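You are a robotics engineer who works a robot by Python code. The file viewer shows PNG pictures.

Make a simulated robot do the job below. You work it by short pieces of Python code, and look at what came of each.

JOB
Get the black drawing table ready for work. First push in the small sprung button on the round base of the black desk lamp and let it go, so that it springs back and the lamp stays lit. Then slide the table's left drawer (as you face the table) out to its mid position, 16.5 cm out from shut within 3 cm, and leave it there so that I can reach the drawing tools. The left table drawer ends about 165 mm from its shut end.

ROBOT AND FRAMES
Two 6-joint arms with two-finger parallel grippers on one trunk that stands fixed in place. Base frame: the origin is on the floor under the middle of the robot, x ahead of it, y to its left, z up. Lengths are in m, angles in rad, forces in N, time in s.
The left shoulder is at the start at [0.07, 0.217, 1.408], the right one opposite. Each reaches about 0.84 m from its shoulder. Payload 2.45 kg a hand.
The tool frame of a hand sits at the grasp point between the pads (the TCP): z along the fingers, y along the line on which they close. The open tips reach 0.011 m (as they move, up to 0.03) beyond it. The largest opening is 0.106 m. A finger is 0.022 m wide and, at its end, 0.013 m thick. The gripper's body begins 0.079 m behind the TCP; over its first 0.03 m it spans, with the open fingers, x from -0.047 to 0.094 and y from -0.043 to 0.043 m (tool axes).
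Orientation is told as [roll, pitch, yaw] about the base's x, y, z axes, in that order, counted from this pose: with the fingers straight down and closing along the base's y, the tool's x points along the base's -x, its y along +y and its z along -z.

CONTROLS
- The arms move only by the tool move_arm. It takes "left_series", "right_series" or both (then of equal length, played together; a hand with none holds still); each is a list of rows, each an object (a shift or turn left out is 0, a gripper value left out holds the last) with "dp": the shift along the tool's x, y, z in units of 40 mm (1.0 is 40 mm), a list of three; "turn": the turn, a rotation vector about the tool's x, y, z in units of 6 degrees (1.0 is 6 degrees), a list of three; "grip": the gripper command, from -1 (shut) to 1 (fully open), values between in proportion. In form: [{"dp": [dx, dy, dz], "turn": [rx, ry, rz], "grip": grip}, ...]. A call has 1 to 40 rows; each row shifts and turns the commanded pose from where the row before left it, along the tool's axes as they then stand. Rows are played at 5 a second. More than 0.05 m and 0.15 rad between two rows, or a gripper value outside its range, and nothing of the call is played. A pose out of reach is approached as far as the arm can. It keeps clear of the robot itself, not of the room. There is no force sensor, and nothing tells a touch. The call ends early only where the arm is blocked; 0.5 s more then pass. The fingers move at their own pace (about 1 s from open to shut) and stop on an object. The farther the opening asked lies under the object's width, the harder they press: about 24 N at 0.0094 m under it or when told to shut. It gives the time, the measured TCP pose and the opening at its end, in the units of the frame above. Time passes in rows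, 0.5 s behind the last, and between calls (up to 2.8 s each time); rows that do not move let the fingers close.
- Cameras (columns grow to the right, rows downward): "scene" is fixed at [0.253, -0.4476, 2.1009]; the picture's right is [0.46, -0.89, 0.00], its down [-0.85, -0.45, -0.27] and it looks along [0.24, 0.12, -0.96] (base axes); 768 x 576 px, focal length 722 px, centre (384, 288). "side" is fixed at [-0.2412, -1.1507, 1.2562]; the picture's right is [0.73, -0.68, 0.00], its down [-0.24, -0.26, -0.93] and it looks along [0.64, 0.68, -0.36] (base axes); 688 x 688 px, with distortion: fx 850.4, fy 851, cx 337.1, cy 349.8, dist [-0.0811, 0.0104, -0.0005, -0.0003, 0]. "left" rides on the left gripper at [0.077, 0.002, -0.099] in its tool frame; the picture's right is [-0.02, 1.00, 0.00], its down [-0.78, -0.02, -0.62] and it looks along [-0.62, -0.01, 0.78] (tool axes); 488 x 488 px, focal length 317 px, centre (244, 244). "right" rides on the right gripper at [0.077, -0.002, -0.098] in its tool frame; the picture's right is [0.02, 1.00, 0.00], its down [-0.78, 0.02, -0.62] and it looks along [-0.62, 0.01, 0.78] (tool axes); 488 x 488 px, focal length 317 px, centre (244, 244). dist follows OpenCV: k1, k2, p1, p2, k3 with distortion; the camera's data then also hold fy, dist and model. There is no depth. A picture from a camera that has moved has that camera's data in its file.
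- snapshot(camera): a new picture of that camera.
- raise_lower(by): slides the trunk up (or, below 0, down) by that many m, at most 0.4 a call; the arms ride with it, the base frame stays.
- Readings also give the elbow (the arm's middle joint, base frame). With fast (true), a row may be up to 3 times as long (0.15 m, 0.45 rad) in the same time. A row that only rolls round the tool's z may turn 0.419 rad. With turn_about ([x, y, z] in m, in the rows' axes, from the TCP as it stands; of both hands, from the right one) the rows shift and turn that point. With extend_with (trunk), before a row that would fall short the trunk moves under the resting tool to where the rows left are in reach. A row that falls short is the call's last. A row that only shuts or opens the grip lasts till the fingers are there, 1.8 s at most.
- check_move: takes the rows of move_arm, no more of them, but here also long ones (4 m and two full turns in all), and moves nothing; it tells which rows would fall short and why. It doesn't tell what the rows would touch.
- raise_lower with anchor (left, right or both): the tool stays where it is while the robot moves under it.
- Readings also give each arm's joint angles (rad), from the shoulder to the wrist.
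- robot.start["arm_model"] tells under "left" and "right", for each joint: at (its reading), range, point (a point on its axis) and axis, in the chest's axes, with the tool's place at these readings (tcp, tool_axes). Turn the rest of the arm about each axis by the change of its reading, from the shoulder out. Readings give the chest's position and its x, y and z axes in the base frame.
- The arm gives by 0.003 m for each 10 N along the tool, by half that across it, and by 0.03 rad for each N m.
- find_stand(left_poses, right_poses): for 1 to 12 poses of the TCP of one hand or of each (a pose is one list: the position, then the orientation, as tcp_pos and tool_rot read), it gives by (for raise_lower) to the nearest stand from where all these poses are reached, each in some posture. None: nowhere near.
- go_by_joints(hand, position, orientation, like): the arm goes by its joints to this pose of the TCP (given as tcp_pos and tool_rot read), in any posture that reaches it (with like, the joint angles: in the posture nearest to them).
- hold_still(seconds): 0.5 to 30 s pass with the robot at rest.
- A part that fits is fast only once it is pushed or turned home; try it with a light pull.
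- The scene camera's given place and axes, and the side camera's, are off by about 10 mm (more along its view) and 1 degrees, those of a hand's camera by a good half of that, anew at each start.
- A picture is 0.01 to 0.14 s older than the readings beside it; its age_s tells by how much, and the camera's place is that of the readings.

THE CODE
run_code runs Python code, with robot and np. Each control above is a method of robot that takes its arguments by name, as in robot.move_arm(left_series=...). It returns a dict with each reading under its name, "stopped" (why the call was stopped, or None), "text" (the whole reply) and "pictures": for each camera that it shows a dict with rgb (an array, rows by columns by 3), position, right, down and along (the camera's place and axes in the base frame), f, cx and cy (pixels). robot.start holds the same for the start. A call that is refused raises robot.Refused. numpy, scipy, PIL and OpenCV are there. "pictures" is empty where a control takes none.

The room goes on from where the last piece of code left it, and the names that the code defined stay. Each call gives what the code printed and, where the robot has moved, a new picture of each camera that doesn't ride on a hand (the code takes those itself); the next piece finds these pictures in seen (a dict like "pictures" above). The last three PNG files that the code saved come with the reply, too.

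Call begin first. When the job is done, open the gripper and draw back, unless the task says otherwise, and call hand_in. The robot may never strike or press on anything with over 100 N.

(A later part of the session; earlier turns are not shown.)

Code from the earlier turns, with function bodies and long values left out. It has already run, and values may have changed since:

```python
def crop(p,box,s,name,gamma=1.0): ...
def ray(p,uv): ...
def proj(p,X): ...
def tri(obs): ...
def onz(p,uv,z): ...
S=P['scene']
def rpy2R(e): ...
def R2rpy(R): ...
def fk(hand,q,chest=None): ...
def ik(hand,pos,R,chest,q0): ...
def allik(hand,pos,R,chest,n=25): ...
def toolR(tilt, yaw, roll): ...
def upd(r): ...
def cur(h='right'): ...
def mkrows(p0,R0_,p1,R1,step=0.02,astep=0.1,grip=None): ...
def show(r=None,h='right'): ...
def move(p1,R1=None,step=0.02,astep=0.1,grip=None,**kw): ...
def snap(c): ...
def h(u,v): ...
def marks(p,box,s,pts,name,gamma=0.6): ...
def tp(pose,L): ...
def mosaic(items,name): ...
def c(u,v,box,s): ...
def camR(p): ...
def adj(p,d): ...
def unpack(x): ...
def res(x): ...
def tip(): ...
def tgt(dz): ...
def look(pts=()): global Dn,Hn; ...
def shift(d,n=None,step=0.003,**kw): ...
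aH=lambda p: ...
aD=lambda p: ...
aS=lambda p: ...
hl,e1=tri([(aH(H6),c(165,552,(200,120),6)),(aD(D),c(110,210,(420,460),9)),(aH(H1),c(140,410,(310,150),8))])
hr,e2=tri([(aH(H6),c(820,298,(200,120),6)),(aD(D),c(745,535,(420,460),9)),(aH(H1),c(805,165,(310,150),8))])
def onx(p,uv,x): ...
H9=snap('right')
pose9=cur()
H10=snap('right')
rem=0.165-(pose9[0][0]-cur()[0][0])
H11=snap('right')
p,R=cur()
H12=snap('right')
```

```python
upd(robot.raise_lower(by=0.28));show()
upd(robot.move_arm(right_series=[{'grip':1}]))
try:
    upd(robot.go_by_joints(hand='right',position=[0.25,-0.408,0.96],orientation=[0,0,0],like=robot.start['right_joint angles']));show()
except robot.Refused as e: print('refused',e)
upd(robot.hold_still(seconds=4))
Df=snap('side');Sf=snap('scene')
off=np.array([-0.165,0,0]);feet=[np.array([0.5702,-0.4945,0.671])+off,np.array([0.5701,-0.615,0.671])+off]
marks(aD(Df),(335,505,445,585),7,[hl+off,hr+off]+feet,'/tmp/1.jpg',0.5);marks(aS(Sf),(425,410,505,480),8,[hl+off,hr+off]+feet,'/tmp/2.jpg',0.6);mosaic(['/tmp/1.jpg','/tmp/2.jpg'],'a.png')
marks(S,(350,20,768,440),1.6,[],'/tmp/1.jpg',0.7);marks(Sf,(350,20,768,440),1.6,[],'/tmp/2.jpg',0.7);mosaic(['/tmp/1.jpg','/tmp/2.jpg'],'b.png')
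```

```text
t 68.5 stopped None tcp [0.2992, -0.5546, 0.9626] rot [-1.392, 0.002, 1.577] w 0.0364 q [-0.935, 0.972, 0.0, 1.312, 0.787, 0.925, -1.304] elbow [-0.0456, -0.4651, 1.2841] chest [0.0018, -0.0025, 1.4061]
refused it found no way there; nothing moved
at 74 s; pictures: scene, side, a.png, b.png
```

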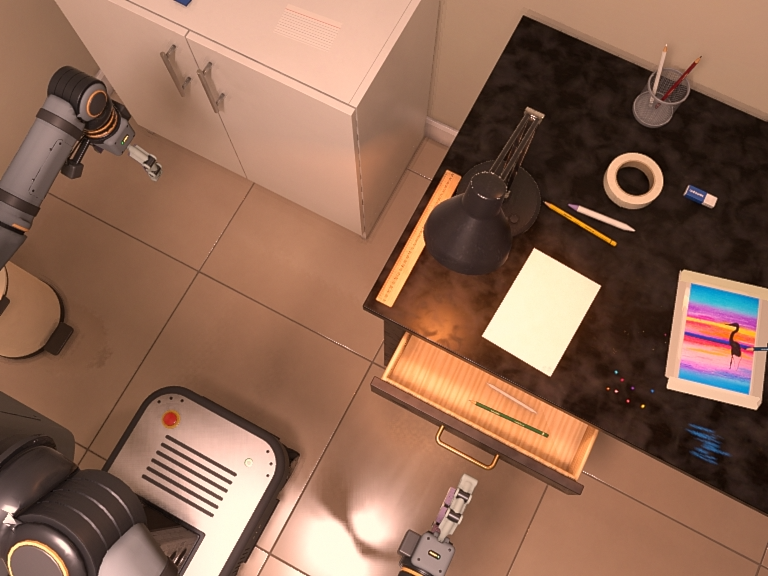

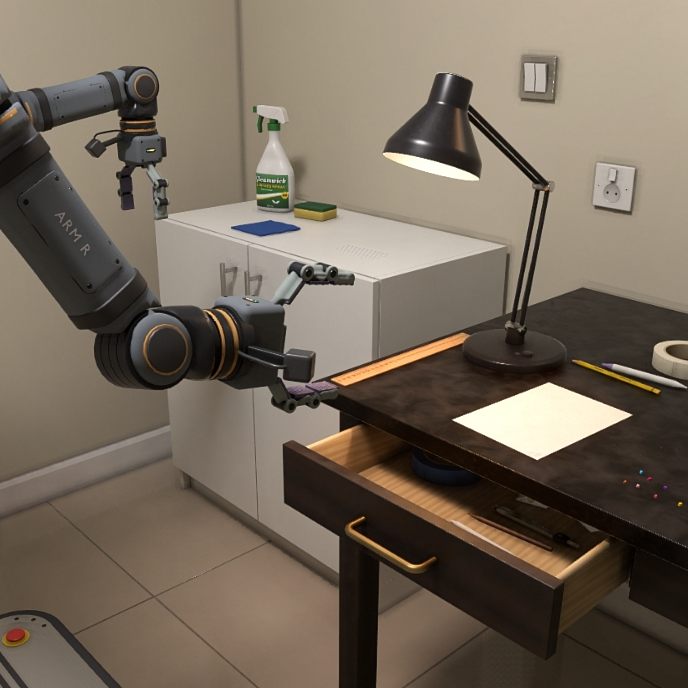

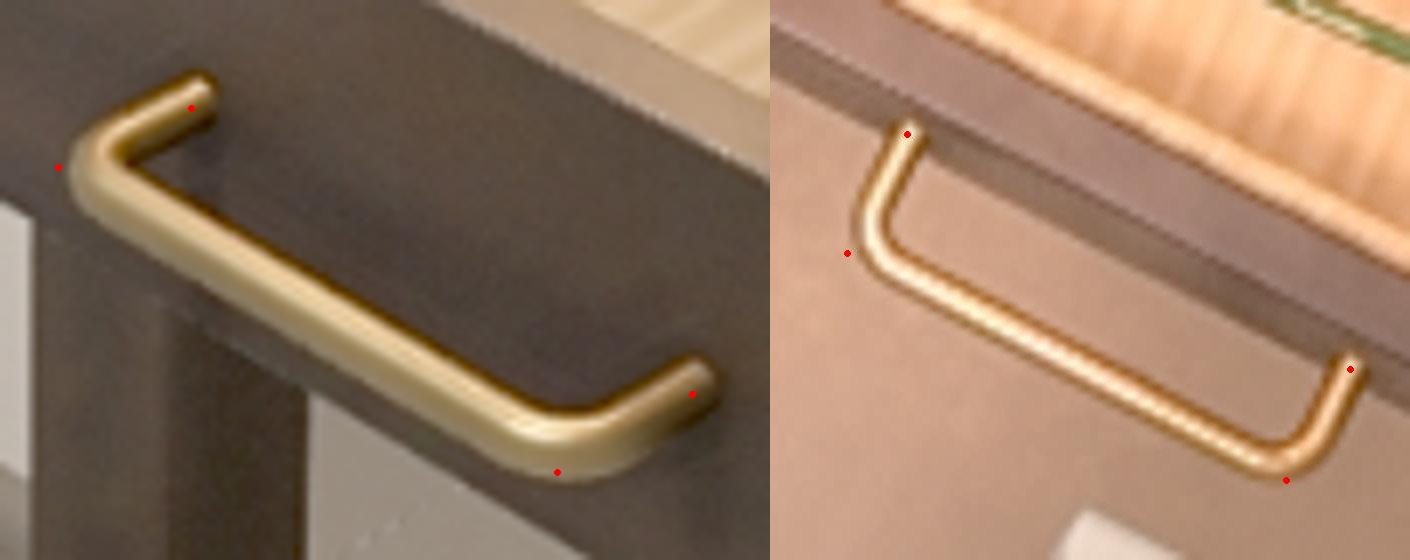

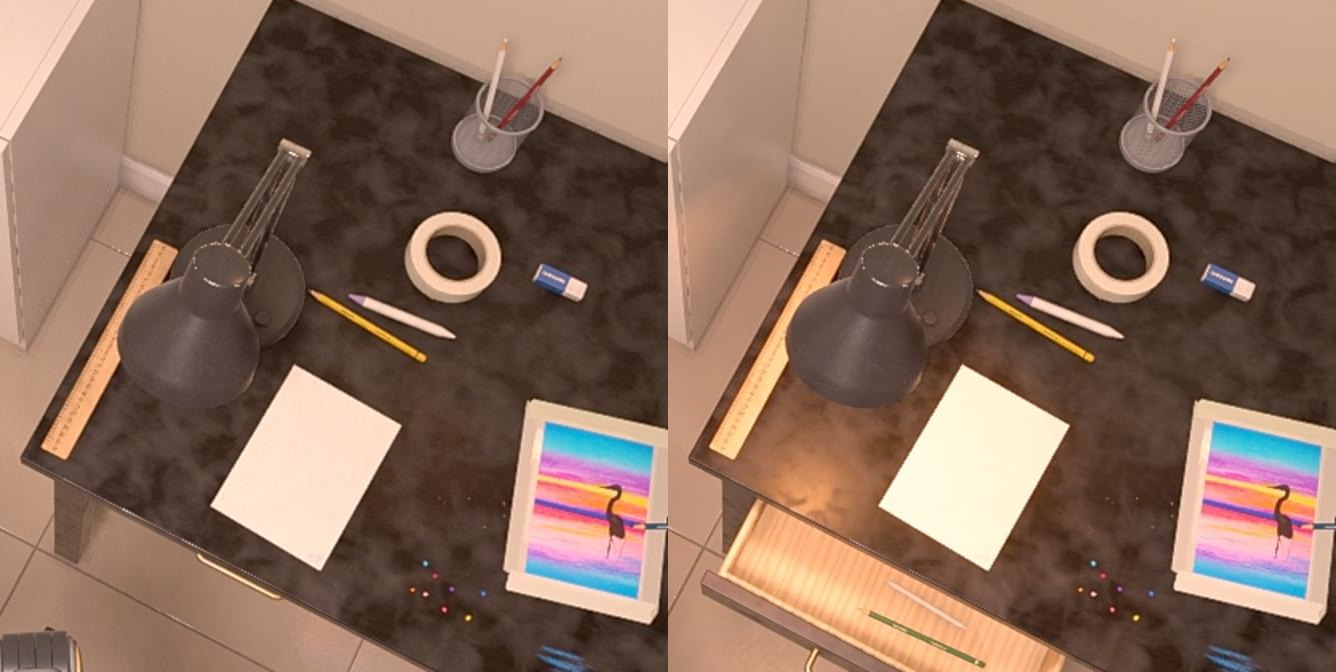

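Request:
hand_in()

```text
Handed in.
```

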